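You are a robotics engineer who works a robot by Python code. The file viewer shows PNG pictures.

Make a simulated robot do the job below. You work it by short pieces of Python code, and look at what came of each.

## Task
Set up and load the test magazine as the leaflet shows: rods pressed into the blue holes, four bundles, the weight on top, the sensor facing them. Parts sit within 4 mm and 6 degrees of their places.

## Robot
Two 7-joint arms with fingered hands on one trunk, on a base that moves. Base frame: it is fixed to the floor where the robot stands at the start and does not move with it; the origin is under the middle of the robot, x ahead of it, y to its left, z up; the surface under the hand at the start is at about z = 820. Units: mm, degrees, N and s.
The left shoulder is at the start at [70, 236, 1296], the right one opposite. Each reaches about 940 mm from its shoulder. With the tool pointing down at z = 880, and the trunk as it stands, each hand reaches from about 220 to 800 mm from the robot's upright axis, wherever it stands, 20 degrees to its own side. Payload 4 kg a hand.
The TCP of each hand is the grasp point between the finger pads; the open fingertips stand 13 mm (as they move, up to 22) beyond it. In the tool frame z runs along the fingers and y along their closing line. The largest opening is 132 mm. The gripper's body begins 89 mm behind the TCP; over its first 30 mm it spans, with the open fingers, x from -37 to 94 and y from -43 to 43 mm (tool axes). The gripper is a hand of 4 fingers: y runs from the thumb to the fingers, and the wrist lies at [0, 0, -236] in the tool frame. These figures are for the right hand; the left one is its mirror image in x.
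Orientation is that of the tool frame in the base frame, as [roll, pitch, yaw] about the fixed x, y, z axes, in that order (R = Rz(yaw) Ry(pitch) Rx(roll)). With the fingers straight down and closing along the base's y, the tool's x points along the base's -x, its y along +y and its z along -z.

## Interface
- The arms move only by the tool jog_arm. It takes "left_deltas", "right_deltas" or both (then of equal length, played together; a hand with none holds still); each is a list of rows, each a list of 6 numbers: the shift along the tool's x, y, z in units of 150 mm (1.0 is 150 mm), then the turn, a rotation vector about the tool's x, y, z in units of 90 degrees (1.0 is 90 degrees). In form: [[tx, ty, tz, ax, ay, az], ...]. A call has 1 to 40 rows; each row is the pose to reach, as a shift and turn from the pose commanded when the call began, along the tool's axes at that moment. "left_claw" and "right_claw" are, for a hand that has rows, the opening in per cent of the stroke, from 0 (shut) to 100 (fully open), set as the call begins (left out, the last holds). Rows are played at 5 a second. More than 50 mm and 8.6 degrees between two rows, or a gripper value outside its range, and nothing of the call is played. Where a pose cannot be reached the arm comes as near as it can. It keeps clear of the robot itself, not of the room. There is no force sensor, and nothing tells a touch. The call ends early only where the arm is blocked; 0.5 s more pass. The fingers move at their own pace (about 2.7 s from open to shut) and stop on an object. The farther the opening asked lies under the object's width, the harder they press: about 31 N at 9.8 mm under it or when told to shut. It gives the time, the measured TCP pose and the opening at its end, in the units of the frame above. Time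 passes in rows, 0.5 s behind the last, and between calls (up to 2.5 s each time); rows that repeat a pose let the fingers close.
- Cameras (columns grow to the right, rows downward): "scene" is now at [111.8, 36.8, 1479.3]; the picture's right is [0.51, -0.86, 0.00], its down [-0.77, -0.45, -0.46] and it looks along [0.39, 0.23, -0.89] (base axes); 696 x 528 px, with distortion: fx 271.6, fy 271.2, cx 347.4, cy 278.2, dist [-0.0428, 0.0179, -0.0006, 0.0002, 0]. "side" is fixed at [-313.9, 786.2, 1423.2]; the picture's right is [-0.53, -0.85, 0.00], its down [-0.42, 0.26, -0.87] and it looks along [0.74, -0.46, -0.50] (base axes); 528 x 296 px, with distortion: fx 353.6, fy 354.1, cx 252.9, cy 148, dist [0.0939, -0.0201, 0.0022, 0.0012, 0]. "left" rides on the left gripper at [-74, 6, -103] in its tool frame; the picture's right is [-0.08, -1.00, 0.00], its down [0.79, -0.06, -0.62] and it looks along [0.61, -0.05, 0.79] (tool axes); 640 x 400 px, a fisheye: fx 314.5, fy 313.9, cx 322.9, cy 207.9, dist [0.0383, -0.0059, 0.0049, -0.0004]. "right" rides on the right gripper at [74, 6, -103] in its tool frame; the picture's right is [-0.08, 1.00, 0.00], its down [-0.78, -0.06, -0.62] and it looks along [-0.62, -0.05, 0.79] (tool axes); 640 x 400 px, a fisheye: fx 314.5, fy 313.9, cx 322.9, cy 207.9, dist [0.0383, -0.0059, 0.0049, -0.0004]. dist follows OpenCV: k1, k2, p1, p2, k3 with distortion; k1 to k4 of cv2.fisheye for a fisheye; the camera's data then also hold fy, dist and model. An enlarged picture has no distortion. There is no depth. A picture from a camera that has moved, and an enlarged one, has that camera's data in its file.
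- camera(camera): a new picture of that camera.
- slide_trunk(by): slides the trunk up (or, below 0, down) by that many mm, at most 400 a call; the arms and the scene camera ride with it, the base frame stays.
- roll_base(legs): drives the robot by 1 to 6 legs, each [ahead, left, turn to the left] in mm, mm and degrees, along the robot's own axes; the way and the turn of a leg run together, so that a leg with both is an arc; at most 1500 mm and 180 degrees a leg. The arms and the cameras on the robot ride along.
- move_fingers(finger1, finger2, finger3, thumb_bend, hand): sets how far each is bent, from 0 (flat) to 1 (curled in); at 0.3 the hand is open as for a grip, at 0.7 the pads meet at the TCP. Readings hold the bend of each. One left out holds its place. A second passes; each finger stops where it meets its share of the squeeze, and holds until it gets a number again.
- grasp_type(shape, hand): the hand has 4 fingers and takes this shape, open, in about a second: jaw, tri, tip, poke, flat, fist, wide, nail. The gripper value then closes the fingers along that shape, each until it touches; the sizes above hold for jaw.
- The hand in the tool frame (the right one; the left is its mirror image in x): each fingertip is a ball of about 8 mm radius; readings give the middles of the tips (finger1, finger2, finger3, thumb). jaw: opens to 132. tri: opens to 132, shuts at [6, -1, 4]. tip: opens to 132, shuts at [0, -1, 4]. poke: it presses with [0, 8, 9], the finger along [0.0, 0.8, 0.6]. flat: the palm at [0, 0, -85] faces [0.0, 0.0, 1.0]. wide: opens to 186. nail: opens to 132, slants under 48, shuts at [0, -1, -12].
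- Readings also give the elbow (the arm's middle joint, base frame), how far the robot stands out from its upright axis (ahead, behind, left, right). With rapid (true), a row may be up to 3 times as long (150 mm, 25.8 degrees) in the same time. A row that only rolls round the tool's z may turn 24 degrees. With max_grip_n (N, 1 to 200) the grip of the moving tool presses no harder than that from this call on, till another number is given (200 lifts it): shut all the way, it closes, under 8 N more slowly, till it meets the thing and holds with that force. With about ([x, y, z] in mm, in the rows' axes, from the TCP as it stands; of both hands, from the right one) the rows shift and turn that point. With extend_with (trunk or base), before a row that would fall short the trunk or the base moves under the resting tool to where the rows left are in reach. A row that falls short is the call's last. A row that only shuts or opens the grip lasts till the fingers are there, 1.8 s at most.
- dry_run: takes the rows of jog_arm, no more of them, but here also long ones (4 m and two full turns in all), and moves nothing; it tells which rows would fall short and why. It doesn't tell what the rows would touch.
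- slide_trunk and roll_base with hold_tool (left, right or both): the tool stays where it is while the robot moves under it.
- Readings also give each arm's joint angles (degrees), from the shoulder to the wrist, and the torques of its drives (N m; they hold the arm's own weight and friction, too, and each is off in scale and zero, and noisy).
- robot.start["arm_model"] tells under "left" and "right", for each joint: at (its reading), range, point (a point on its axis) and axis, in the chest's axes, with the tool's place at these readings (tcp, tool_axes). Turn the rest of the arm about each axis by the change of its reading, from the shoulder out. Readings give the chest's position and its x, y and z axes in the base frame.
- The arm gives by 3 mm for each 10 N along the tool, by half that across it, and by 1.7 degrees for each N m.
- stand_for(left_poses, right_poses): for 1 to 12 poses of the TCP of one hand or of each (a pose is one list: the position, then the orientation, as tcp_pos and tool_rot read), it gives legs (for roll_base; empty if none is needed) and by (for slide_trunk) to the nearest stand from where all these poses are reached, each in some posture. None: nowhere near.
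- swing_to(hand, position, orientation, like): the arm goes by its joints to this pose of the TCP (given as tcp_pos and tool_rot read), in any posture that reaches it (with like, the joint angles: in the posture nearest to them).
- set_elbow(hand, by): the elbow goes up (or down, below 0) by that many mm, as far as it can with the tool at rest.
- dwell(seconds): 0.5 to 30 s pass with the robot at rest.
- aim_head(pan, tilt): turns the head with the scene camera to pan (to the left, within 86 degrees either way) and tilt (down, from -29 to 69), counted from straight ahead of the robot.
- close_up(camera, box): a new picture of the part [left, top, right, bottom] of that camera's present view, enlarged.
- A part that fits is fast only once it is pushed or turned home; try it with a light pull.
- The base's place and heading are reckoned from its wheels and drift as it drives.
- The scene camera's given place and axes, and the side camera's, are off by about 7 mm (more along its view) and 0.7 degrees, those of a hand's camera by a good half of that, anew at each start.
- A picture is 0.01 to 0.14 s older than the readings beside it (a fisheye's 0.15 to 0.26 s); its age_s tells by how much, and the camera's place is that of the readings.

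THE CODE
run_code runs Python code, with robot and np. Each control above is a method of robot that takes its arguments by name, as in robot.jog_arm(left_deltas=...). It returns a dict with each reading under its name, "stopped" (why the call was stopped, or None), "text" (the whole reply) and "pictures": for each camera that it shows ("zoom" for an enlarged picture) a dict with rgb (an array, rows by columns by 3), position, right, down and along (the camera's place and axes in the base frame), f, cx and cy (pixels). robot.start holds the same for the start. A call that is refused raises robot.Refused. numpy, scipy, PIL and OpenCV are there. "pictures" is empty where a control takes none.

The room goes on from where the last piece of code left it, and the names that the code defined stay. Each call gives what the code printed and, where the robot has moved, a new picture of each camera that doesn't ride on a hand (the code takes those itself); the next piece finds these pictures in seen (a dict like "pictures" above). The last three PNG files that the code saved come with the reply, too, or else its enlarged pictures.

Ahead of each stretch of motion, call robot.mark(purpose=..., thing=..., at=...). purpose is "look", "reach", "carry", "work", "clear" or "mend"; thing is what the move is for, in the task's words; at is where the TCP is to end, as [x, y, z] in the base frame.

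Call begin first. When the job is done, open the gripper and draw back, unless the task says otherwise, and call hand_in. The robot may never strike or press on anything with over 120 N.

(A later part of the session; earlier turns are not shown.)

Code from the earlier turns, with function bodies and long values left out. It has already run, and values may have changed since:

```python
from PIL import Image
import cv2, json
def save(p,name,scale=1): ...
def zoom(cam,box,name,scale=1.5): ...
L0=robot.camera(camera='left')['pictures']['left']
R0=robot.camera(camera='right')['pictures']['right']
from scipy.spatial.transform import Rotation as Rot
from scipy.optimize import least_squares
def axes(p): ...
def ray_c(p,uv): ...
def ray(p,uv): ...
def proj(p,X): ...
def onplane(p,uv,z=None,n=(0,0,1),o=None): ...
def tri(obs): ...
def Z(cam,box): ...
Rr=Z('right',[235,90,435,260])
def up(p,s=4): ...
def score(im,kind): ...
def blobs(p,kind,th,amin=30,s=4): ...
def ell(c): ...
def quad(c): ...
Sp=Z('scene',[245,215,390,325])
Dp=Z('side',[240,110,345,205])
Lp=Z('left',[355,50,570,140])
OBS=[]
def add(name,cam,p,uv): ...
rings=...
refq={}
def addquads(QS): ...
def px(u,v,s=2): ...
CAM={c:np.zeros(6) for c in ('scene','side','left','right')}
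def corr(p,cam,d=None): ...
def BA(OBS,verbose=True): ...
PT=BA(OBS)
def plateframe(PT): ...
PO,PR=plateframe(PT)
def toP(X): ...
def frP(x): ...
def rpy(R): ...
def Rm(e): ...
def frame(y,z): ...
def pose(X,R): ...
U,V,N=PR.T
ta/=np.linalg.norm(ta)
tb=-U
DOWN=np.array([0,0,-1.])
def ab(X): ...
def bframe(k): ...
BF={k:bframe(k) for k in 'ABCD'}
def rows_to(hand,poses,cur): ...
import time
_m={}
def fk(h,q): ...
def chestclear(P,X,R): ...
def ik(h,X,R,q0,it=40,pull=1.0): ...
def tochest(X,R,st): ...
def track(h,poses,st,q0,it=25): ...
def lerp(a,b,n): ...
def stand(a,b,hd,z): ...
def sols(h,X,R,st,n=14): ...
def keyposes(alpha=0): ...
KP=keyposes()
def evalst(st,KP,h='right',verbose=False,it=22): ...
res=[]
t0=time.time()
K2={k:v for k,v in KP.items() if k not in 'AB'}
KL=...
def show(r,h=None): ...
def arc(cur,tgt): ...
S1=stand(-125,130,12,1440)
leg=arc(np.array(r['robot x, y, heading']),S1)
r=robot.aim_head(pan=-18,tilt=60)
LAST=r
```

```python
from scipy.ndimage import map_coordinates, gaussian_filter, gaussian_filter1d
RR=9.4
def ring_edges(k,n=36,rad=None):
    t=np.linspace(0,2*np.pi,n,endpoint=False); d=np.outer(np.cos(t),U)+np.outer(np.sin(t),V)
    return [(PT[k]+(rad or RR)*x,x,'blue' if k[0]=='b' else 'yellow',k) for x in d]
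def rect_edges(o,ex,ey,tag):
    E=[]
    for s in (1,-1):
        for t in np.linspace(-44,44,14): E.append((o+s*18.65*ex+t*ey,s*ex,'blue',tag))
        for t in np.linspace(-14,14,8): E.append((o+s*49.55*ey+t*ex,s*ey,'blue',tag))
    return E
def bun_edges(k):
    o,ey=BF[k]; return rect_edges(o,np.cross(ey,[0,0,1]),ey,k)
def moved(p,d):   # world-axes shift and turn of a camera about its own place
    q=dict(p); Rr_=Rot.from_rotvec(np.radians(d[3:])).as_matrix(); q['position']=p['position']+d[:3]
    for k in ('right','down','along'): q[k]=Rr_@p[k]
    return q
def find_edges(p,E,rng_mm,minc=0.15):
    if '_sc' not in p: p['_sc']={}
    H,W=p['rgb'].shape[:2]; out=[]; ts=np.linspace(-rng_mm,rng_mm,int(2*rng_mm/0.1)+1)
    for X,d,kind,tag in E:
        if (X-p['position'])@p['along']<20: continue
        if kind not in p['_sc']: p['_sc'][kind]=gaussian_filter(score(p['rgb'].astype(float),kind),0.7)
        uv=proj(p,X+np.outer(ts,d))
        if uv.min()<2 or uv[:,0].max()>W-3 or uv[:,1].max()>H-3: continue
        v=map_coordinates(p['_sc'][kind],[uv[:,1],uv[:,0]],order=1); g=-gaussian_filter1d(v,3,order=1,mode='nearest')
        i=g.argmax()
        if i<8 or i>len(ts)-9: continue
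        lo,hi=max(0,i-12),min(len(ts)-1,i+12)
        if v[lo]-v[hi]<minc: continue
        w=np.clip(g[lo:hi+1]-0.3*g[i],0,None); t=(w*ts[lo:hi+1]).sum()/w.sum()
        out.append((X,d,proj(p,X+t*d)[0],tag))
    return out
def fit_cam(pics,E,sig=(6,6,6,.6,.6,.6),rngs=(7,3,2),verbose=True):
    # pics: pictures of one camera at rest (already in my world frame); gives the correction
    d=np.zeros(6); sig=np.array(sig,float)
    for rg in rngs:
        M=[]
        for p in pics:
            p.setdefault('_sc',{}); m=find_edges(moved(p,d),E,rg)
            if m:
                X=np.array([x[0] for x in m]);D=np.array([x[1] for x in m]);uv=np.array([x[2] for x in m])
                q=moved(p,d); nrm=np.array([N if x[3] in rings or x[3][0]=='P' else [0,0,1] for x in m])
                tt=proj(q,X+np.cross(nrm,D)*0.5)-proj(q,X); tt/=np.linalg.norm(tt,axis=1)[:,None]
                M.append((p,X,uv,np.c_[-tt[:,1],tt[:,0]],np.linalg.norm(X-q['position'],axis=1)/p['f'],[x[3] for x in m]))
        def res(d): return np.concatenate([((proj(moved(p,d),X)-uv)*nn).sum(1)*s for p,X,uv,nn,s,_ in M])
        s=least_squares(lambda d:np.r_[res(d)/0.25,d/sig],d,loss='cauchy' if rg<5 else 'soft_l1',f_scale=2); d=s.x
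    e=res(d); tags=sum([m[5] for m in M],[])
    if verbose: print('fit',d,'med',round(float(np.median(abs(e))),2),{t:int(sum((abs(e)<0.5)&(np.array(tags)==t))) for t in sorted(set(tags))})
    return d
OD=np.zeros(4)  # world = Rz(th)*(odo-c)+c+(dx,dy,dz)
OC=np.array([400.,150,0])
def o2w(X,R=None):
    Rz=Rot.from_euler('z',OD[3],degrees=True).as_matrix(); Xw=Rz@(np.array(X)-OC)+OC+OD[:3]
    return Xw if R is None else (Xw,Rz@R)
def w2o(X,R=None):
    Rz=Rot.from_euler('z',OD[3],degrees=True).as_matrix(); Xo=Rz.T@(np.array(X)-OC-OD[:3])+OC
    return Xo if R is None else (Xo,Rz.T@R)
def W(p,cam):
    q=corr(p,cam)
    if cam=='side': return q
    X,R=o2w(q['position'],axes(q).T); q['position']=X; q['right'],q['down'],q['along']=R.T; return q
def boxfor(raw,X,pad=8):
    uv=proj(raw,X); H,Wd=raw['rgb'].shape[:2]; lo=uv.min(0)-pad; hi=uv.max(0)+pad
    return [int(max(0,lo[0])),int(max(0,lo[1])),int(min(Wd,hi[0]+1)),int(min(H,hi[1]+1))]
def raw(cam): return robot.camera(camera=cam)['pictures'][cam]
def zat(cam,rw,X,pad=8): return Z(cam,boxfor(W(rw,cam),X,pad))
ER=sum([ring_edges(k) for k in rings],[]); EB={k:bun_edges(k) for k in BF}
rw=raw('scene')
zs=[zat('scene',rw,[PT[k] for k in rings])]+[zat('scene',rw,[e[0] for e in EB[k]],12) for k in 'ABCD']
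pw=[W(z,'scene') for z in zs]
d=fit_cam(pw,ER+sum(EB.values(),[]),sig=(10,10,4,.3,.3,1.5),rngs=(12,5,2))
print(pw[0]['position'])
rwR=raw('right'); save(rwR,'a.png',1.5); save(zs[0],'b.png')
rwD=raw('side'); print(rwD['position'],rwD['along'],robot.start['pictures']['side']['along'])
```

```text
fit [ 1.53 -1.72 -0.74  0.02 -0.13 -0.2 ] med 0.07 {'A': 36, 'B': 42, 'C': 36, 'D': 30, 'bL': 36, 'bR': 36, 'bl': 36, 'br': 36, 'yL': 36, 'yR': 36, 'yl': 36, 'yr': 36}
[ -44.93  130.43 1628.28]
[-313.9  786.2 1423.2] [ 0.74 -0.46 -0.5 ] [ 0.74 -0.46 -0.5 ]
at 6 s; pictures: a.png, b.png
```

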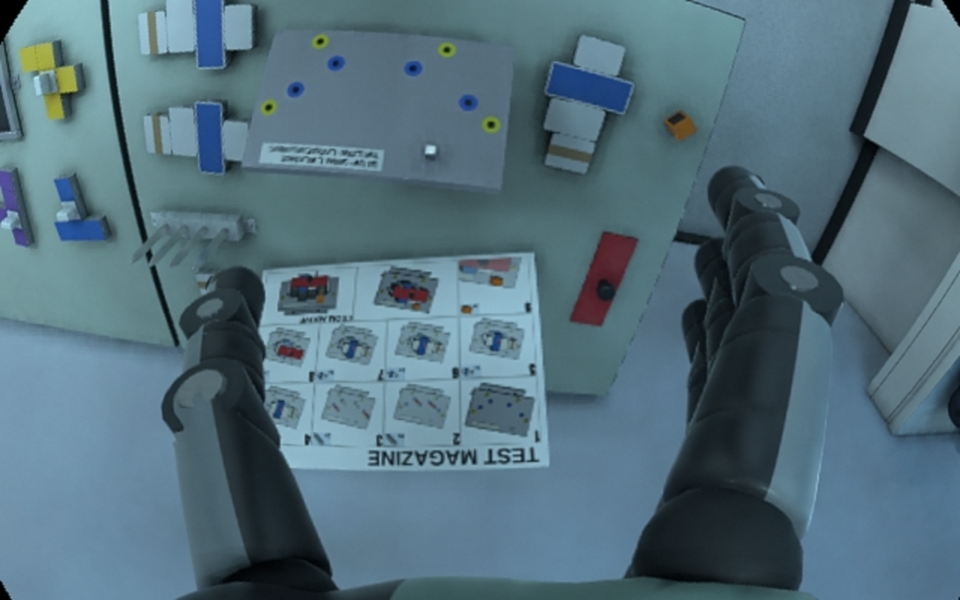

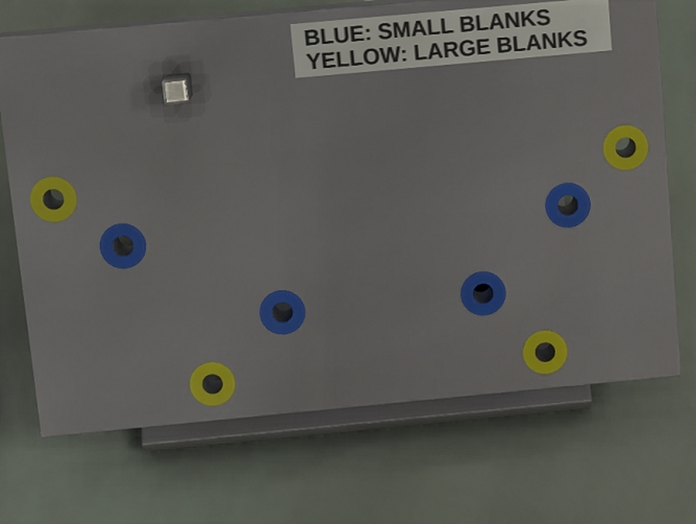

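```python
HE={'right':[],'left':[]}
def reading(r,h): return np.array(r[h+'_tcp_pos'],float),Rm(r[h+'_tool_rot'])
zs=[zat('right',rwR,[PT[k] for k in rings],12)]+[zat('right',rwR,[e[0] for e in EB[k]],12) for k in 'ABD']
pw=[W(z,'right') for z in zs]
d=fit_cam(pw,ER+EB['A']+EB['B']+EB['D'],sig=(10,10,6,.5,.5,1.5),rngs=(12,5,2))
HE['right'].append((0,reading(LAST,'right'),moved(pw[0],d)))
X,R=reading(LAST,'right'); print('nominal cam in tool',R.T@(rwR['position']-X),(axes(rwR)@R))
X,R=reading(robot.start,'right'); print('nominal cam in tool',R.T@(R0['position']-X),(axes(R0)@R))
zz=zat('right',rwR,[[214,603,835]],14); save(zz,'a.png')
st=(-161.7,87,28.6,1440)
pre=(PT['tip0']+[0,0,25],frame(ta,DOWN))
q,e,mg,cl,P=ik('right',*tochest(*pre,st),[40,12,0,55,0,-88,0],60); print(q,e,mg,cl); qpre=q
qa=np.array(LAST['right_joint angles'])
for t in np.linspace(0,1,11):
    x,r_,P,_=fk('right',qa+(q-qa)*t); Rb=Rot.from_euler('z',28.6,degrees=True).as_matrix(); xw=Rb@x+[st[0],st[1],st[3]]; print(round(t,1),ab(xw),round(xw[2]),(Rb@r_)[:,2])
```

```text
fit [ 3.79 -0.52  1.18 -0.1   0.13 -0.21] med 0.06 {'A': 14, 'B': 30, 'D': 30, 'bL': 36, 'bR': 36, 'bl': 36, 'br': 36, 'yL': 36, 'yR': 36, 'yl': 36, 'yr': 36}
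nominal cam in tool [  73.19    6.21 -102.02] [[-0.08  1.   -0.  ]
 [-0.79 -0.06 -0.62]
 [-0.61 -0.05  0.79]]
nominal cam in tool [  74.78    5.73 -105.39] [[-0.08  1.   -0.  ]
 [-0.78 -0.06 -0.62]
 [-0.62 -0.05  0.79]]
[ 43.26   8.5    8.89  49.79  -1.66 -93.85   1.39] 3.4396801311890524e-13 21.153460235334776 110.26804636847996
0.0 [331.54 255.23] 1308 [ 0.  0. -1.]
0.1 [345.75 356.17] 1331 [-0.05  0.33 -0.94]
0.2 [373.38 435.94] 1384 [-0.08  0.62 -0.78]
0.3 [428.12 477.1 ] 1452 [-0.03  0.84 -0.55]
0.4 [513.09 469.46] 1507 [ 0.14  0.93 -0.33]
0.5 [616.52 412.59] 1522 [ 0.37  0.9  -0.22]
0.6 [713.94 316.2 ] 1481 [ 0.61  0.75 -0.25]
0.7 [776.35 197.85] 1382 [ 0.73  0.53 -0.44]
0.8 [781.2   78.77] 1244 [ 0.67  0.28 -0.69]
0.9 [721.42 -21.34] 1096 [ 0.4   0.09 -0.91]
1.0 [608.55 -89.27] 969 [ 0.  0. -1.]
at 6 s; pictures: a.png
```

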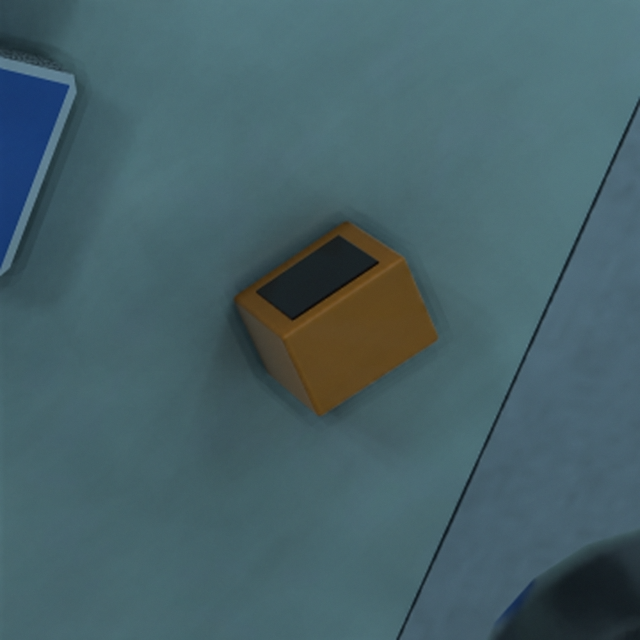

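```python
def T(a,b,z): return a*ta+b*tb+np.array([0,0,z])
OD[:]=[3.0,-1.5,0,-0.2]
Rb=Rot.from_euler('z',28.6,degrees=True).as_matrix()
for mid in [(T(500,-100,1080),frame(ta,DOWN+0.2*ta)),(T(520,-100,1060),frame(ta,DOWN+0.2*ta)),(T(450,-80,1080),frame(ta,DOWN+0.35*ta))]:
    q,e,mg,cl,P=ik('right',*tochest(*mid,st),[30,15,-10,85,0,-100,10],60); print(q,e,mg,cl)
    dev=[]
    for t in np.linspace(0,1,6):
        x,r_,P,_=fk('right',qa+(q-qa)*t); xw=Rb@x+[st[0],st[1],st[3]]; print('  ',round(t,1),ab(xw),round(xw[2]))
c=reading(LAST,'right')
print(robot.dry_run(right_deltas=rows_to('right',[pre],c))['text'])
```

```text
[  20.8     7.74    8.52  103.38    8.95 -114.21   -6.16] 3.508944561717577e-13 0.7887806664211041 80.59274787588689
   0.0 [331.54 255.23] 1308
   0.2 [306.33 444.07] 1341
   0.4 [377.77 502.45] 1482
   0.6 [564.46 357.41] 1508
   0.8 [649.54 101.92] 1314
   1.0 [ 500. -100.] 1080
[  22.24    7.4     8.63   97.73    9.03 -109.9    -6.67] 2.420491566594561e-13 5.102717269594308 80.45095577383478
   0.0 [331.54 255.23] 1308
   0.2 [310.62 444.82] 1344
   0.4 [388.24 503.84] 1483
   0.6 [579.52 361.1 ] 1505
   0.8 [668.93 105.94] 1305
   1.0 [ 520. -100.] 1060
[   8.55    9.28    2.8   119.07   16.6  -109.88   -5.47] 2.4620162492335365e-13 5.117514944854577 81.82822737698586
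   0.0 [331.54 255.23] 1308
   0.2 [278.67 440.88] 1314
   0.4 [321.84 508.66] 1447
   0.6 [499.44 380.29] 1479
   0.8 [590.34 132.42] 1299
   1.0 [450. -80.] 1080
every row is in reach
right fingertips at the last pose, as now bent (base frame): [[672.0, 130.0, 963.0], [679.0, 108.0, 963.0], [685.0, 86.0, 963.0], [536.0, 66.0, 964.0]]
at 6 s; pictures: scene, side
```

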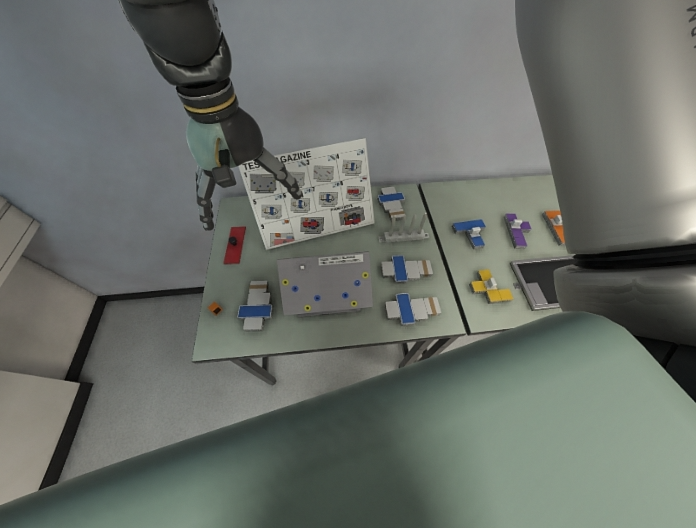

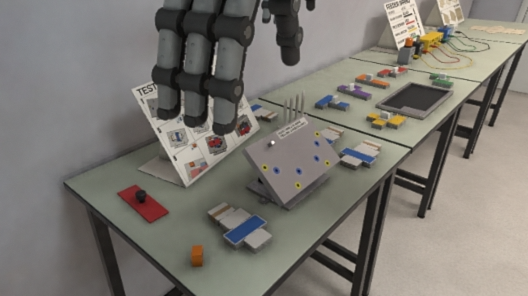

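```python
def manifold(h,X,R,st,q,steps=60,sgn=1):
    Xc,Rc=tochest(X,R,st); out=[]; prev=None
    for k in range(steps):
        x,r,P,Ax=fk(h,q); J=np.vstack([np.cross(Ax,x-P).T/300,Ax.T]); nv=np.linalg.svd(J)[2][-1]
        nv*=np.sign(nv@prev) if prev is not None else np.sign(nv[2])*sgn; prev=nv
        q,e,mg,cl,P=ik(h,Xc,Rc,q+nv*8,6,pull=0); out.append((q,e,mg,cl,P[3]))
        if e>1: break
    return out
c=o2w(*reading(LAST,'right'))
for tgt in [pre,(PT['tip0']+[0,0,30]-15*ta,frame(ta,DOWN+0.2*ta))]:
    o=track('right',lerp(c,tgt,10),st,qa,8); print(o[-1][:4])
    for m in manifold('right',*tgt,st,o[-1][0],36)[::3]: print('   ',m[0].round(),round(m[1],1),round(m[2]),round(m[3]),m[4].round())
```

```text
(array([  81.78,   17.58, -130.33,   26.69,  -59.94,   32.68,  123.  ]), np.float64(4.261215945311426e-06), np.float64(16.674224707731327), np.float64(159.87912103869596))
    [  80.   16. -127.   22.  -63.   32.  119.] 0.0 20 156 [ 399. -311.  -76.]
    [  76.   10. -132.    7.  -65.   40.  114.] 0.0 5 140 [ 397. -274. -104.]
(array([  86.29,   37.04, -117.65,   63.57,  -53.36,    2.46,  132.73]), np.float64(4.09647774307803e-12), np.float64(29.35437431790635), np.float64(197.33918269298675))
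    [  84.   38. -112.   63.  -56.   -0.  130.] 0.0 28 198 [ 356. -428.  -43.]
    [ 76.  39. -94.  60. -63.  -9. 122.] 0.0 21 198 [ 346. -433.  -74.]
    [ 68.  39. -77.  58. -69. -19. 114.] 0.0 15 194 [ 337. -432. -104.]
    [ 60.  37. -59.  55. -74. -30. 107.] 0.0 10 188 [ 329. -425. -133.]
    [ 53.  34. -41.  54. -77. -42. 100.] 0.0 7 178 [ 322. -413. -160.]
    [ 48.  29. -24.  53. -78. -55.  92.] 0.0 6 165 [ 316. -395. -187.]
    [ 43.  23.  -8.  53. -78. -68.  83.] 0.0 6 149 [ 310. -372. -211.]
    [ 40.  18.   6.  56. -72. -79.  70.] 0.0 12 130 [ 302. -345. -234.]
    [ 36.  13.  13.  61. -60. -86.  54.] 0.0 24 113 [ 291. -321. -254.]
    [ 33.  10.  15.  66. -44. -89.  38.] 0.0 26 100 [ 280. -303. -268.]
    [ 31.   8.  14.  70. -27. -91.  22.] 0.0 24 91 [ 272. -291. -277.]
    [ 30.   7.  12.  71.  -9. -91.   7.] 0.0 24 86 [ 268. -283. -281.]
at 6 s; pictures: none, as the robot has not moved
```

```python
EST={h:o2w(*reading(LAST,h)) for h in ('left','right')}
def path(start,wps,vmax=42,wmax=7.5,acc=14,round_mm=25):
    # smooth rows through waypoints [(X,R) or (X,R,v)]; v caps the speed (mm a row) on the leg up to it
    pts=[start];vs=[vmax]
    for w in wps:
        d=max(np.linalg.norm(w[0]-pts[-1][0]),np.degrees(Rot.from_matrix(w[1]@pts[-1][1].T).magnitude())*vmax/wmax)
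        n=max(1,int(np.ceil(d/1.0))); seg=lerp(pts[-1],w[:2],n); pts+=seg; vs+=[w[2] if len(w)>2 else vmax]*n
    Xs=np.array([p[0] for p in pts]); Q=Rot.from_matrix(np.array([p[1] for p in pts])).as_quat(); vs=np.array(vs,float)
    for i in range(1,len(Q)):
        if Q[i]@Q[i-1]<0: Q[i]=-Q[i]
    n=len(Xs)
    if len(wps)>1 and round_mm>0:
        Y=np.c_[Xs,Q];Y2=Y.copy();cs=np.vstack([np.zeros(7),np.cumsum(Y,0)])
        kk=np.minimum(round_mm,vs*0.6)
        for i in range(1,n): kk[i]=min(kk[i],kk[i-1]+0.5)
        for i in range(n-2,-1,-1): kk[i]=min(kk[i],kk[i+1]+0.5)
        for i in range(n):
            k=int(min(kk[i],i,n-1-i)); Y2[i]=(cs[i+k+1]-cs[i-k])/(2*k+1)
        Xs=Y2[:,:3];Q=Y2[:,3:]
    Rs=Rot.from_quat(Q)
    ds=np.maximum(np.linalg.norm(np.diff(Xs,axis=0),axis=1),np.degrees((Rs[1:]*Rs[:-1].inv()).magnitude())*vmax/wmax)+1e-9
    v=vs.copy(); v[0]=min(v[0],acc*0.5); v[-1]=min(v[-1],acc*0.35)
    for i in range(1,n): v[i]=min(v[i],np.sqrt(v[i-1]**2+2*acc*ds[i-1]))
    for i in range(n-2,-1,-1): v[i]=min(v[i],np.sqrt(v[i+1]**2+2*acc*ds[i]))
    t=np.r_[0,np.cumsum(ds/((v[1:]+v[:-1])/2))]; m=max(1,int(np.ceil(t[-1])))
    out=[]
    for tt in np.arange(1,m+1)/m*t[-1]:
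        f=np.interp(tt,t,np.arange(n)); i=min(int(f),n-2); f-=i
        out.append((Xs[i]*(1-f)+Xs[i+1]*f,Rot.from_quat(Q[i]*(1-f)+Q[i+1]*f).as_matrix()))
    return out
def play(plans,claw={},quiet=False,**kw):
    global LAST
    n=max(len(p) for p in plans.values()); args={}
    for h,p in plans.items():
        p=list(p)+[p[-1]]*(n-len(p)); args[h+'_deltas']=rows_to(h,p,EST[h])
        if h in claw: args[h+'_claw']=float(claw[h])
    r=robot.jog_arm(**args,**kw); LAST=r
    for h,p in plans.items():
        EST[h]=p[-1]; X,R=o2w(*reading(r,h))
        if not quiet: print(h,'rows',n,'stopped',r['stopped'],'meas-est(tool)',R.T@(X-EST[h][0]),np.degrees(Rot.from_matrix(EST[h][1].T@R).as_rotvec()),'gap',r[h+'_finger_gap'],'q',np.round(r[h+'_joint angles']),'chest z',r['chest position'][2])
    if r['stopped']: print(r['text'])
    return r
def go(h,wps,claw=None,hold=0,vmax=42,acc=14,round_mm=25,**kw):
    p=path(EST[h],wps,vmax=vmax,acc=acc,round_mm=round_mm); p+=[p[-1]]*hold
    return play({h:p},{} if claw is None else {h:claw},**kw)
def dry(h,wps,**kw):
    p=path(EST[h],wps,**kw); print(len(p),robot.dry_run(**{h+'_deltas':rows_to(h,p,EST[h])})['text'].split('\n')[0])
def mark(purpose,thing,X): robot.mark(purpose=purpose,thing=thing,at=[round(float(v),1) for v in w2o(X)])
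wp=[(PT['tip0']+[0,0,50]-10*ta,frame(ta,DOWN+0.28*ta))]
dry('right',wp)
mark('reach','rod',PT['tip0']-[0,0,48])
r=robot.grasp_type(shape='tip',hand='right'); print(r['right_fingertips'],r['right_bend'])
r=go('right',wp,claw=36); print(r['right_fingertips'],r['right_bend'],r['right_elbow'])
```

```text
16 every row is in reach
[[22.3, 98.9, -9.7], [0.1, 74.0, 5.1], [-23.2, 99.4, -9.6], [-0.1, -76.2, 4.1]] [0.05, 0.3, 0.05, 0.27]
right rows 16 stopped None meas-est(tool) [ 1.66  1.78 -2.42] [ 0.14 -0.16 -0.17] gap 47.5 q [  90.   42. -120.   74.  -50.   -3.  137.] chest z 1444.0
[[22.5, 100.7, -10.6], [0.2, 31.8, 5.2], [-22.3, 100.7, -9.6], [-0.2, -32.5, 3.2]] [0.02, 0.56, 0.02, 0.55] [361.7, -134.9, 1435.8]
at 12 s; pictures: scene, side
```

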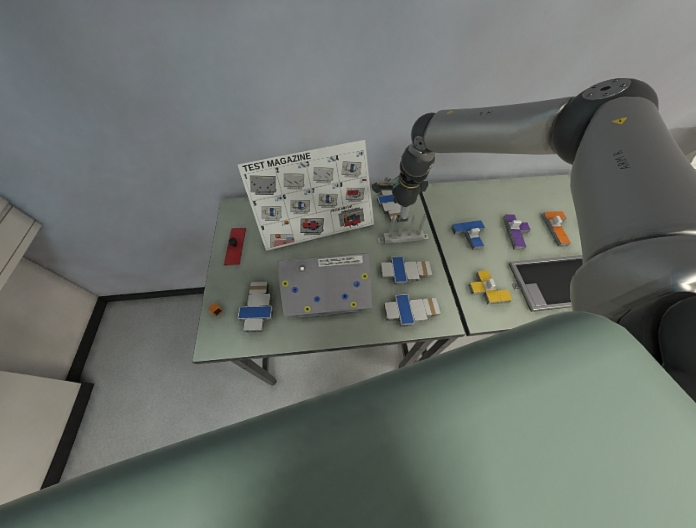

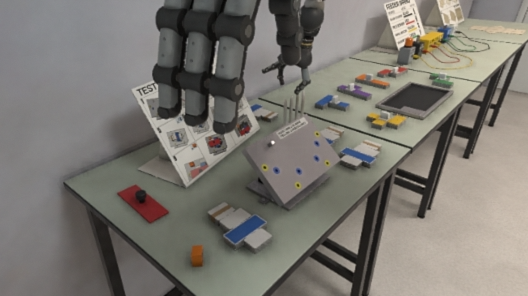

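```python
r=robot.set_elbow(hand='right',by=-300); LAST=r; show(r,'right'); print(r['right_elbow'], r['text'][:200])
rwR=raw('right'); save(rwR,'a.png',2)
```

```text
stopped: None clock 14.8
right [597.4, 89.0, 996.3] [164.6, 0.1, 107.0] gap 47.5 q [37.2, 19.1, 4.7, 64.0, -79.5, -77.2, 78.8]
base [-161.7, 87.0, 28.6] chest [-156.0, 90.3, 1444.9]
[264.7, -81.1, 1202.0] clock: 14.8
left_tcp_pos: [-78.3, 643.1, 1325.9]
left_tool_rot: [-179.9, -0.1, -151.3]
left_finger_gap: 131.8
left_shape: jaw
left_bend: [0.3, 0.3, 0.3, 0.3]
left_fingertips: [[-22.9, 73.7, 4.5], [-0.
at 15 s; pictures: scene, side, a.png
```

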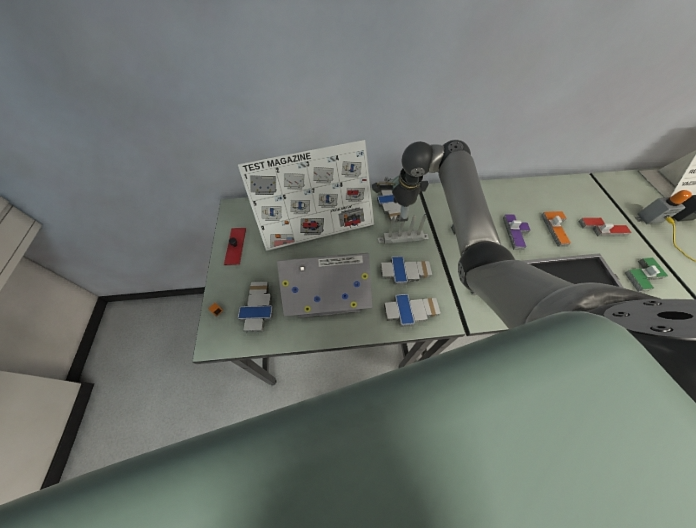

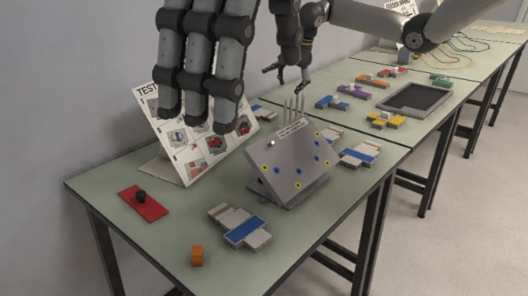

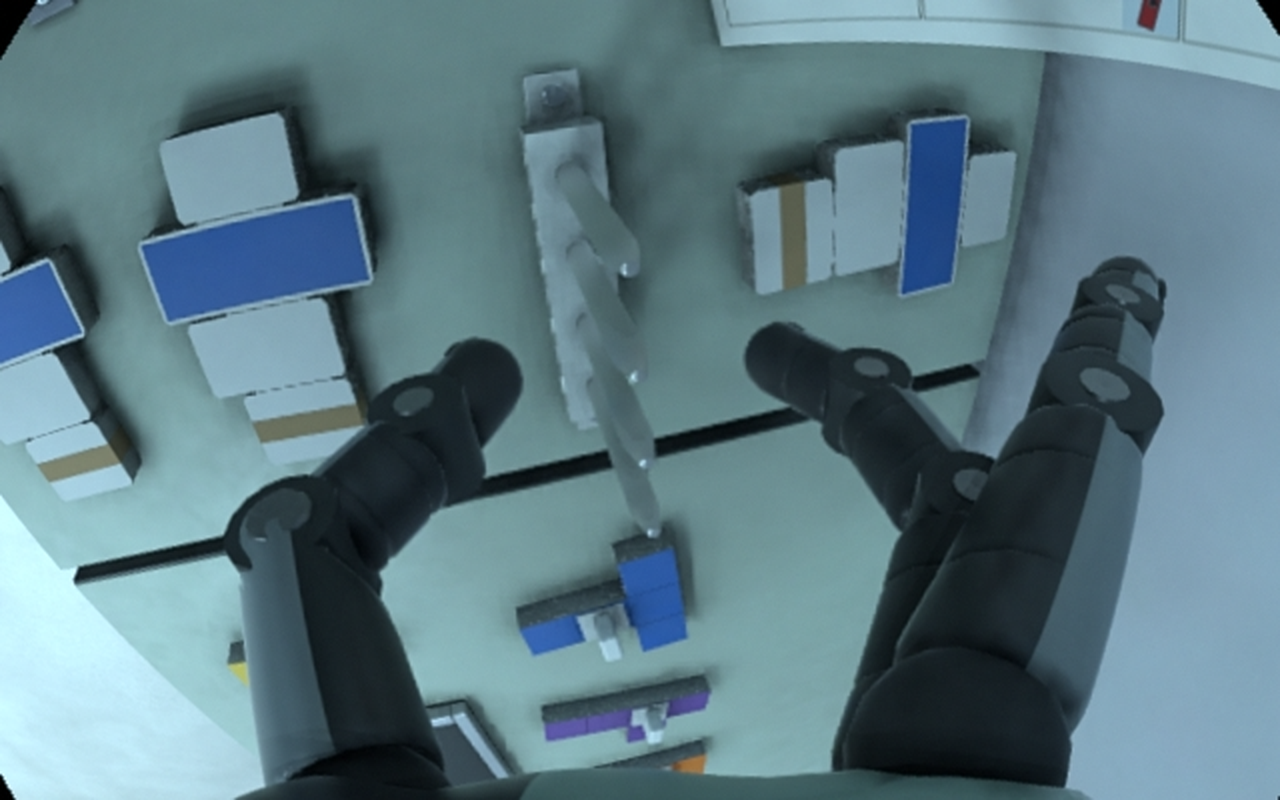

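```python
def handfit(h,groups,sig=(4,4,4,.5,.5,.5),rngs=(8,3,2),E=None):
    rw=raw(h); zs=[zat(h,rw,[e[0] for e in g],12) for g in groups]
    pw=[W(z,h) for z in zs]; d=fit_cam(pw,sum(groups,[]) if E is None else E,sig=sig,rngs=rngs)
    return rw,d,[moved(p,d) for p in pw]
rwR,d,pw=handfit('right',[EB['B'],EB['C']])
HE['right'].append((1,reading(LAST,'right'),pw[0]))
def samepose(z,ref):
    q=dict(z); q.pop('_sc',None)
    for k in ('position','right','down','along'): q[k]=ref[k]
    return q
zt=samepose(Z('right',[215,105,425,235]),pw[0]); save(zt,'a.png',2)
print(proj(zt,[PT[f'tip{i}'] for i in range(2)])*2+0.5)
X,R=EST['right']; print('cam in EST tool',R.T@(pw[0]['position']-X),'\n',np.round(axes(pw[0])@R,4).tolist())
X,R=o2w(*reading(LAST,'right')); print('cam in read tool',R.T@(pw[0]['position']-X),'\n',np.round(axes(pw[0])@R,4).tolist())
print(LAST['right_fingertips'])
```

```text
fit [-0.57 -8.99  1.49  0.89  0.07 -0.04] med 0.15 {'B': 44, 'C': 32}
[[627.93 426.68]
 [655.16 745.3 ]]
cam in EST tool [  68.32    3.22 -109.02] 
 [[-0.0728, 0.9973, -0.0052], [-0.7933, -0.061, -0.6057], [-0.6044, -0.0399, 0.7957]]
cam in read tool [  67.      0.98 -107.05] 
 [[-0.077, 0.997, -0.0094], [-0.7935, -0.0669, -0.6049], [-0.6037, -0.0391, 0.7962]]
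[[22.5, 100.7, -10.6], [0.2, 31.8, 5.2], [-22.3, 100.7, -9.6], [-0.2, -32.5, 3.2]]
at 15 s; pictures: a.png
```

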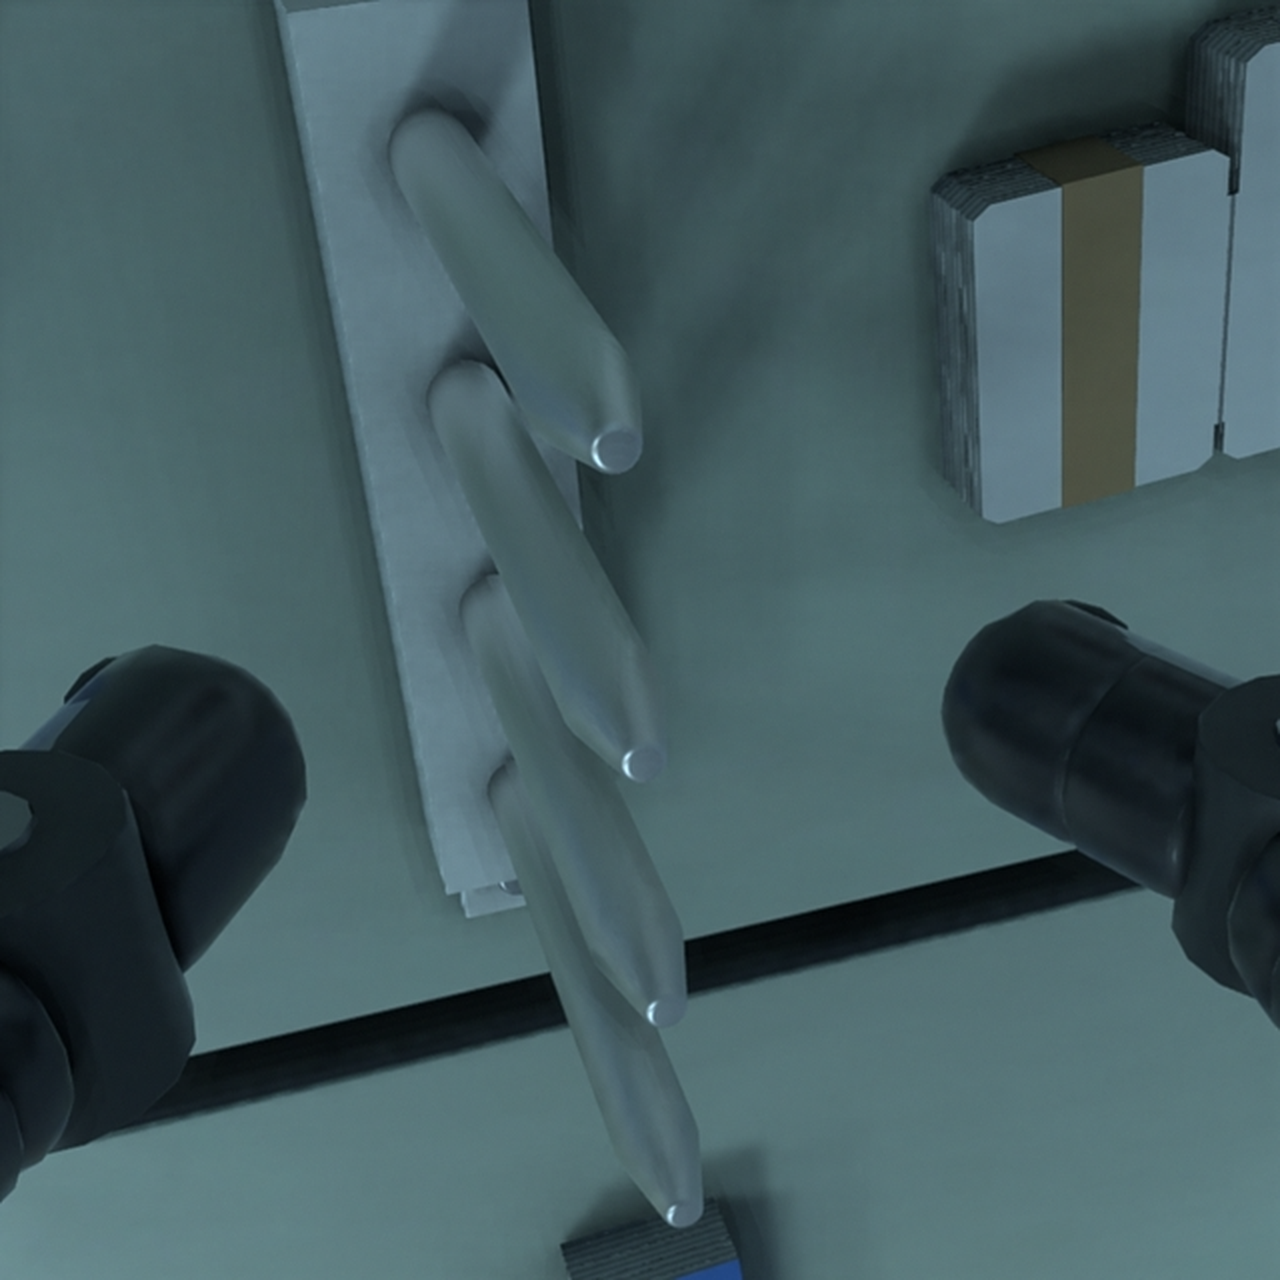

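```python
# general bundle adjustment: every view has its own pose, tied to its reading by mount error and wheel drift
VIEWS={}; OB=[]
def onb(A):
    Uu,_,Vt=np.linalg.svd(A); return Uu@Vt
def newview(vid,cam,ep,p): VIEWS[vid]=dict(cam=cam,ep=ep,P=np.array(p['position'],float),A=onb(axes(p)),d=np.zeros(6))
def ob(name,vid,p,uv,s=0.25): OB.append((name,vid,ray_c(p,uv)[0],s))
for cam,p in (('scene',Sp),('side',Dp),('left',Lp),('right',Rr)): newview(cam+'0',cam,0,p)
for n,cam,p,uv in OBS: ob(n,cam+'0',p,uv,0.15 if n[0] in 'by' else 0.25)
def autopts(vid,pics,rk=(),bk=()):
    got=[]
    for p in pics:
        for k in rk:
            m=find_edges(p,ring_edges(k,48),2.0)
            if len(m)<26: continue
            Y=toP(onplane(p,[x[2] for x in m],n=N,o=PO))[:,:2]; c0=toP(PT[k])[:2]
            s=least_squares(lambda c:np.linalg.norm(Y-c[:2],axis=1)-c[2],np.r_[c0,RR],loss='cauchy',f_scale=0.15)
            if (abs(s.fun)<0.25).sum()<26: continue
            ob(k,vid,p,proj(p,frP([s.x[0],s.x[1],0]))[0],0.12); got.append((k,round(s.x[2],2)))
        for k in bk:
            o,ey=BF[k]; ex=np.cross(ey,[0,0,1]); m=find_edges(p,bun_edges(k),2.5)
            if len(m)<40: continue
            Y=onplane(p,[x[2] for x in m],o[2])-o; Y=np.c_[Y@ex,Y@ey]; D=np.array([[x[1]@ex,x[1]@ey] for x in m]); L={};ok=True
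            for ax in (0,1):
                for sg in (1,-1):
                    kk=D[:,ax]*sg>0.9; s=least_squares(lambda c:Y[kk,ax]-c[0]-c[1]*Y[kk,1-ax],[np.median(Y[kk,ax]),0],loss='cauchy',f_scale=0.15)
                    L[ax,sg]=s.x; ok&=(abs(s.fun)<0.3).mean()>0.7
            if not ok: continue
            for sx in (1,-1):
                for sy in (1,-1):
                    a,b=L[0,sx],L[1,sy]; xy=np.linalg.solve([[1,-a[1]],[-b[1],1]],[a[0],b[0]]); X=o+xy[0]*ex+xy[1]*ey
                    Yr=X-o; j=np.argmin(np.linalg.norm(refq[k]-Yr,axis=1)); ob(f'{k}{j}',vid,p,proj(p,X)[0],0.2)
            got.append((k,round(L[0,1][0]-L[0,-1][0],2),round(L[1,1][0]-L[1,-1][0],2)))
    print(vid,got)
EP={0:np.zeros(3),1:np.array([3,-1.5,-0.2])}
def viewpose(v,cam=None,ep=None,d=None):
    c=CAM[v['cam']] if cam is None else cam; e=EP[v['ep']] if ep is None else ep; d=v['d'] if d is None else d
    P=v['P']+c[:3]@v['A']; A=Rot.from_rotvec(np.radians(c[3:])).as_matrix().T@v['A']
    if v['cam']!='side':
        Rz=Rot.from_euler('z',e[2],degrees=True).as_matrix(); P=Rz@(P-OC)+OC+[e[0],e[1],0]; A=A@Rz.T
    return P+d[:3],A@Rot.from_rotvec(np.radians(d[3:])).as_matrix().T
def BA2():
    global PO,PR,U,V,N,BF,EB,ER
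    names=sorted({o[0] for o in OB}); names=[n for n in names if len({o[1] for o in OB if o[0]==n})>=2]
    obs=[o for o in OB if o[0] in names]; vids=list(VIEWS); cams=list(CAM); eps=[e for e in EP if e]
    for n in names:
        if n not in PT:
            Am=np.zeros((3,3));b=np.zeros(3)
            for o in obs:
                if o[0]==n:
                    P,A=viewpose(VIEWS[o[1]]); dd=o[2]@A; M=np.eye(3)-np.outer(dd,dd); Am+=M;b+=M@P
            PT[n]=np.linalg.solve(Am,b)
    ix=np.array([names.index(o[0]) for o in obs]); iv=np.array([vids.index(o[1]) for o in obs]); rc=np.array([o[2] for o in obs]); sg=np.array([o[3] for o in obs])
    S=np.array([[4,4,7,.45,.45,.45] if c in('scene','side') else [2.2,2.2,4,.25,.25,.25] for c in cams])
    nv=len(vids); ne=len(eps)
    def un(x): return x[:24].reshape(4,6),x[24:24+3*ne].reshape(-1,3),x[24+3*ne:24+3*ne+6*nv].reshape(-1,6),x[24+3*ne+6*nv:].reshape(-1,3)
    grp=[[i for i,n in enumerate(names) if n[0] in 'ABCD' and len(n)==2],[i for i,n in enumerate(names) if n.startswith('tip')]]+[[names.index(a),names.index(b)] for a,b in (('bL','bR'),('bl','br'),('yL','yR'),('yl','yr'))]
    SV=np.array([[.01]*6 if VIEWS[v]['cam']=='side' else [1,1,1,.12,.12,.12] for v in vids])
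    def f(x,full=False):
        C,E,D,X=un(x); PA=[viewpose(VIEWS[v],C[cams.index(VIEWS[v]['cam'])],E[eps.index(VIEWS[v]['ep'])] if VIEWS[v]['ep'] else np.zeros(3),D[i]) for i,v in enumerate(vids)]
        P=np.array([p[0] for p in PA]);A=np.array([p[1] for p in PA])
        c=np.einsum('nij,nj->ni',A[iv],X[ix]-P[iv]); e=c-rc*np.linalg.norm(c,axis=1)[:,None]
        if full: return np.linalg.norm(e,axis=1)
        return np.concatenate([(e/sg[:,None]).ravel(),(C/S).ravel(),(E/[15,15,1.5]).ravel(),(D/SV).ravel()]+[(X[g,2]-X[g,2].mean())/0.12 for g in grp]+[[(X[grp[0],2].mean()-837.5)/1.5]])
    x0=np.r_[np.ravel([CAM[c] for c in cams]),np.ravel([EP[e] for e in eps]),np.ravel([VIEWS[v]['d'] for v in vids]),np.ravel([PT[n] for n in names])]
    s=least_squares(f,x0,loss='soft_l1',f_scale=3,x_scale='jac'); C,E,D,X=un(s.x); e=f(s.x,True)
    for i,c in enumerate(cams): CAM[c]=C[i]
    for i,k in enumerate(eps): EP[k]=E[i]
    for i,v in enumerate(vids): VIEWS[v]['d']=D[i]
    PT.update(dict(zip(names,X))); OD[[0,1,3]]=EP[max(EP)]
    PO,PR=plateframe(PT); U,V,N=PR.T; BF={k:bframe(k) for k in 'ABCD'}; EB={k:bun_edges(k) for k in BF}; ER=sum([ring_edges(k) for k in rings],[])
    print(CAM,EP); print({v:VIEWS[v]['d'] for v in vids[-6:]}); print('rms',np.sqrt((e**2).mean()),[(obs[i][0],obs[i][1],round(float(e[i]),2)) for i in np.argsort(-e)[:5]])
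def inview(p,vid):
    q=dict(p); P,A=viewpose(VIEWS[vid]); q['position']=P; q['right'],q['down'],q['along']=A; return q
# the earlier right view at this stand
newview('right1','right',1,zs[0]); ref=HE['right'][0][2]
autopts('right1',[samepose(zs[0],ref)],rings); 
for z,k in zip(zs[1:],'ABD'): autopts('right1',[samepose(z,ref)],bk=k)
newview('right2','right',1,rwR)
for p,k in zip(pw,'BC'): autopts('right2',[p],bk=k)
for i,uv in enumerate([(617,450),(644,762),(666,1011),(685,1213)]): ob(f'tip{i}','right2',zt,px(*uv),0.15)
rwS=raw('scene'); zS=[zat('scene',rwS,[PT[k] for k in rings])]+[zat('scene',rwS,[e[0] for e in EB[k]],12) for k in 'ABD']
pS=[W(z,'scene') for z in zS]; d=fit_cam(pS,ER+EB['A']+EB['B']+EB['D'],rngs=(8,3,2)); pS=[moved(p,d) for p in pS]
newview('scene2','scene',1,rwS); autopts('scene2',pS[:1],rings)
for p,k in zip(pS[1:],'ABD'): autopts('scene2',[p],bk=k)
BA2()
for k in rings: print(k,toP(PT[k]))
print([PT[f'tip{i}'] for i in range(4)])
```

```text
right1 [('bL', np.float64(9.39)), ('bl', np.float64(9.41)), ('br', np.float64(9.4)), ('bR', np.float64(9.4)), ('yL', np.float64(9.33)), ('yl', np.float64(9.37)), ('yr', np.float64(9.38)), ('yR', np.float64(9.38))]
right1 []
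right1 [('B', np.float64(37.88), np.float64(99.57))]
right1 [('D', np.float64(37.81), np.float64(99.68))]
right2 [('B', np.float64(37.55), np.float64(99.19))]
right2 [('C', np.float64(38.18), np.float64(99.33))]
fit [ 1.2  -1.    0.49 -0.04  0.07  0.01] med 0.07 {'A': 43, 'B': 44, 'D': 44, 'bL': 36, 'bR': 36, 'bl': 36, 'br': 36, 'yL': 36, 'yR': 46, 'yl': 36, 'yr': 36}
scene2 [('bL', np.float64(9.38)), ('bl', np.float64(9.42)), ('br', np.float64(9.39)), ('bR', np.float64(9.39)), ('yL', np.float64(9.38)), ('yl', np.float64(9.42)), ('yr', np.float64(9.4)), ('yR', np.float64(9.4))]
scene2 [('A', np.float64(37.83), np.float64(99.77))]
scene2 [('B', np.float64(37.75), np.float64(99.53))]
scene2 [('D', np.float64(37.79), np.float64(99.63))]
{'scene': array([-1.49, -2.1 , -0.53, -0.2 , -0.  ,  0.02]), 'side': array([ 0.88,  4.44,  4.95, -0.37, -0.61,  0.1 ]), 'left': array([ 0.7 , -0.35, -4.98,  0.3 , -0.14,  0.16]), 'right': array([ 1.37,  0.85, -1.23, -0.02,  0.24, -0.17])} {0: array([0., 0., 0.]), 1: array([ 2.8 , -3.05, -0.24])}
{'side0': array([-0., -0., -0.,  0.,  0.,  0.]), 'left0': array([ 0.25, -0.13,  0.18,  0.01, -0.07, -0.05]), 'right0': array([-0.18,  0.22, -0.29,  0.05, -0.01,  0.03]), 'right1': array([-0.06,  0.13,  0.25,  0.01,  0.03,  0.03]), 'right2': array([-0.06, -0.31,  0.17, -0.04,  0.05, -0.01]), 'scene2': array([ 0.13,  0.17, -0.19,  0.  , -0.  ,  0.01])}
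rms 0.14645999310776225 [('A0', 'side0', 0.65), ('A2', 'side0', 0.45), ('A1', 'side0', 0.41), ('D0', 'side0', 0.34), ('D3', 'left0', 0.33)]
bL [-103.92   34.15   -0.01]
bl [-41.89   0.01   0.  ]
br [41.89 -0.01 -0.  ]
bR [79.99 34.17 -0.03]
yL [-129.63   56.12   -0.02]
yl [-73.8  -27.77  -0.02]
yr [ 65.87 -27.79  -0.02]
yR [105.72  56.15  -0.01]
[array([609.37,  89.33, 944.77]), array([619.5 ,  55.02, 944.72]), array([629.75,  20.59, 944.77]), array([640.17, -13.93, 944.75])]
at 15 s; pictures: 088_zoom.png, 089_zoom.png, 090_zoom.png
```

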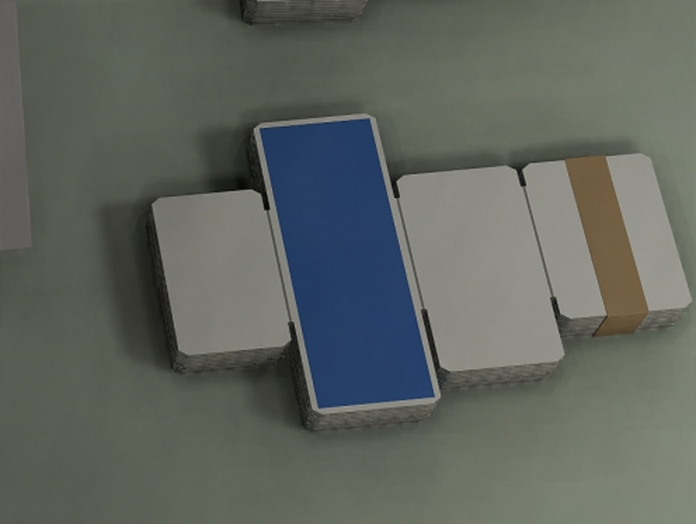

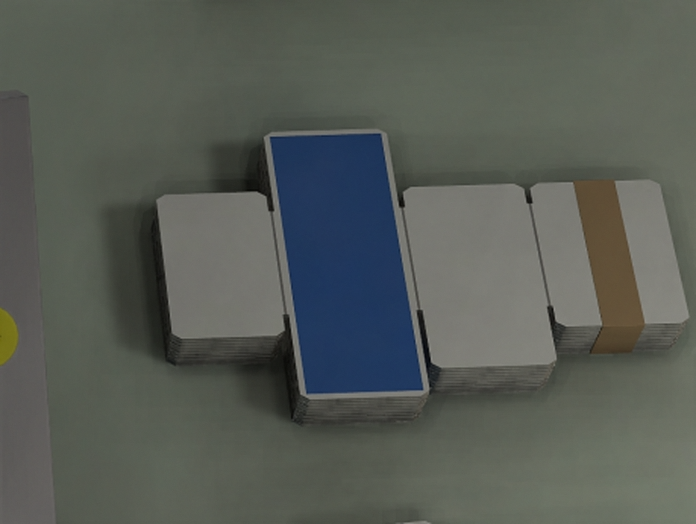

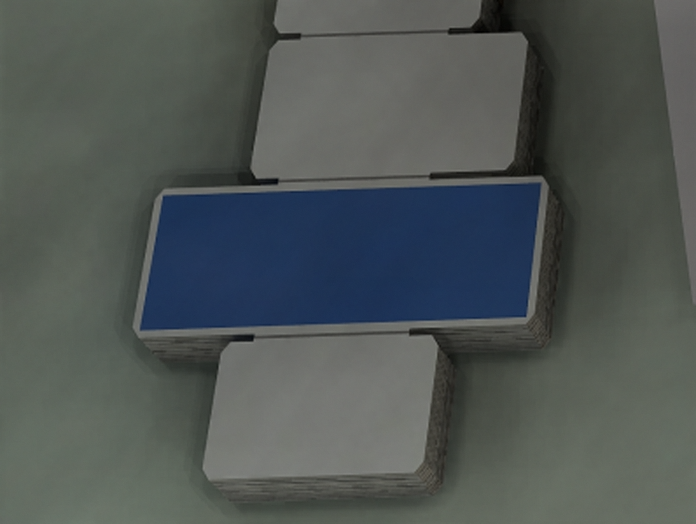

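```python
MOUNT={}
MS={'right':[(R0,robot.start),(zs[0],None),(rwR,LAST)],'left':[(L0,robot.start)]}
def mountobs(p,X,R): return R.T@(p['position']-X),onb(axes(p))@R
mo={'right':[mountobs(R0,*reading(robot.start,'right')),mountobs(zs[0],*HE['right'][0][1]),mountobs(rwR,*reading(LAST,'right'))]}
mir=lambda m:(m[0]*[-1,1,1],np.diag([-1,1,1])@m[1]@np.diag([-1,1,1]))
mo['right'].append(mir(mountobs(L0,*reading(robot.start,'left'))))
mo['right'].append(mir(mountobs(raw('left'),*reading(LAST,'left'))))
for m in mo['right']: print(m[0],np.round(m[1],3).tolist())
def setmount():
    A=onb(np.mean([m[1] for m in mo['right']],0)); MOUNT['right']=(np.array([74.,6,-103]),A); MOUNT['left']=mir(MOUNT['right'])
setmount()
def toolfrom(p,h):   # tool pose from a picture in my world frame (mount error taken out)
    P,A=MOUNT[h]; c=CAM[h]; Pm=P+c[:3]@A; Am=Rot.from_rotvec(np.radians(c[3:])).as_matrix().T@A
    R=axes(p).T@Am; return p['position']-R@Pm,R
def draw(p,name,pts=(),lines=(),circ=(),s=2,crop=None):
    im=np.array(Image.fromarray(p['rgb'].astype('uint8')).resize((int(p['rgb'].shape[1]*s),int(p['rgb'].shape[0]*s)),Image.LANCZOS))
    f=lambda X:np.round(((proj(p,X)+0.5)*s-0.5)*16).astype(np.int32)
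    for X in pts:
        for u in f(X): cv2.circle(im,tuple(int(v) for v in u),32,(255,0,0),-1,cv2.LINE_AA,4)
    for X in lines: cv2.polylines(im,[f(X)],False,(255,255,0),1,cv2.LINE_AA,4)
    for c,r_ in circ:
        d=c-p['position']; L=np.linalg.norm(d); d/=L; e1=np.cross(d,[0.3,0.5,0.8]); e1/=np.linalg.norm(e1); e2=np.cross(d,e1); t=np.linspace(0,2*np.pi,40)
        cv2.polylines(im,[f(c+r_*(np.outer(np.cos(t),e1)+np.outer(np.sin(t),e2)))],False,(255,0,0),1,cv2.LINE_AA,4)
    if name: Image.fromarray(im).save(name)
    return im
p=inview(zt,'right2'); X,R=toolfrom(p,'right'); print(X,rpy(R),'EST',EST['right'][0],rpy(EST['right'][1]))
draw(p,'a.png',pts=[[PT[f'tip{i}'] for i in range(4)]],lines=[[PT[f'tip{i}'],PT[f'tip{i}']-[0,0,105]] for i in range(4)],circ=[(X+R@[0,31.8,5],8),(X+R@[0,-32.5,3.5],9)]);
```

```text
[  74.78    5.73 -105.39] [[-0.078, 0.997, -0.002], [-0.784, -0.062, -0.617], [-0.616, -0.046, 0.787]]
[  73.19    6.21 -102.02] [[-0.077, 0.997, -0.001], [-0.786, -0.062, -0.615], [-0.614, -0.047, 0.788]]
[  73.99    3.24 -103.59] [[-0.076, 0.997, -0.005], [-0.785, -0.063, -0.616], [-0.615, -0.043, 0.787]]
[  71.84    5.8  -102.25] [[-0.076, 0.997, 0.004], [-0.787, -0.058, -0.615], [-0.613, -0.05, 0.789]]
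[  71.25    4.72 -101.63] [[-0.077, 0.997, -0.001], [-0.785, -0.061, -0.617], [-0.615, -0.047, 0.787]]
[597.5   84.   996.43] [164.44   0.15 106.78] EST [599.15  85.21 993.8 ] [164.36   0.   106.58]
at 15 s; pictures: a.png
```

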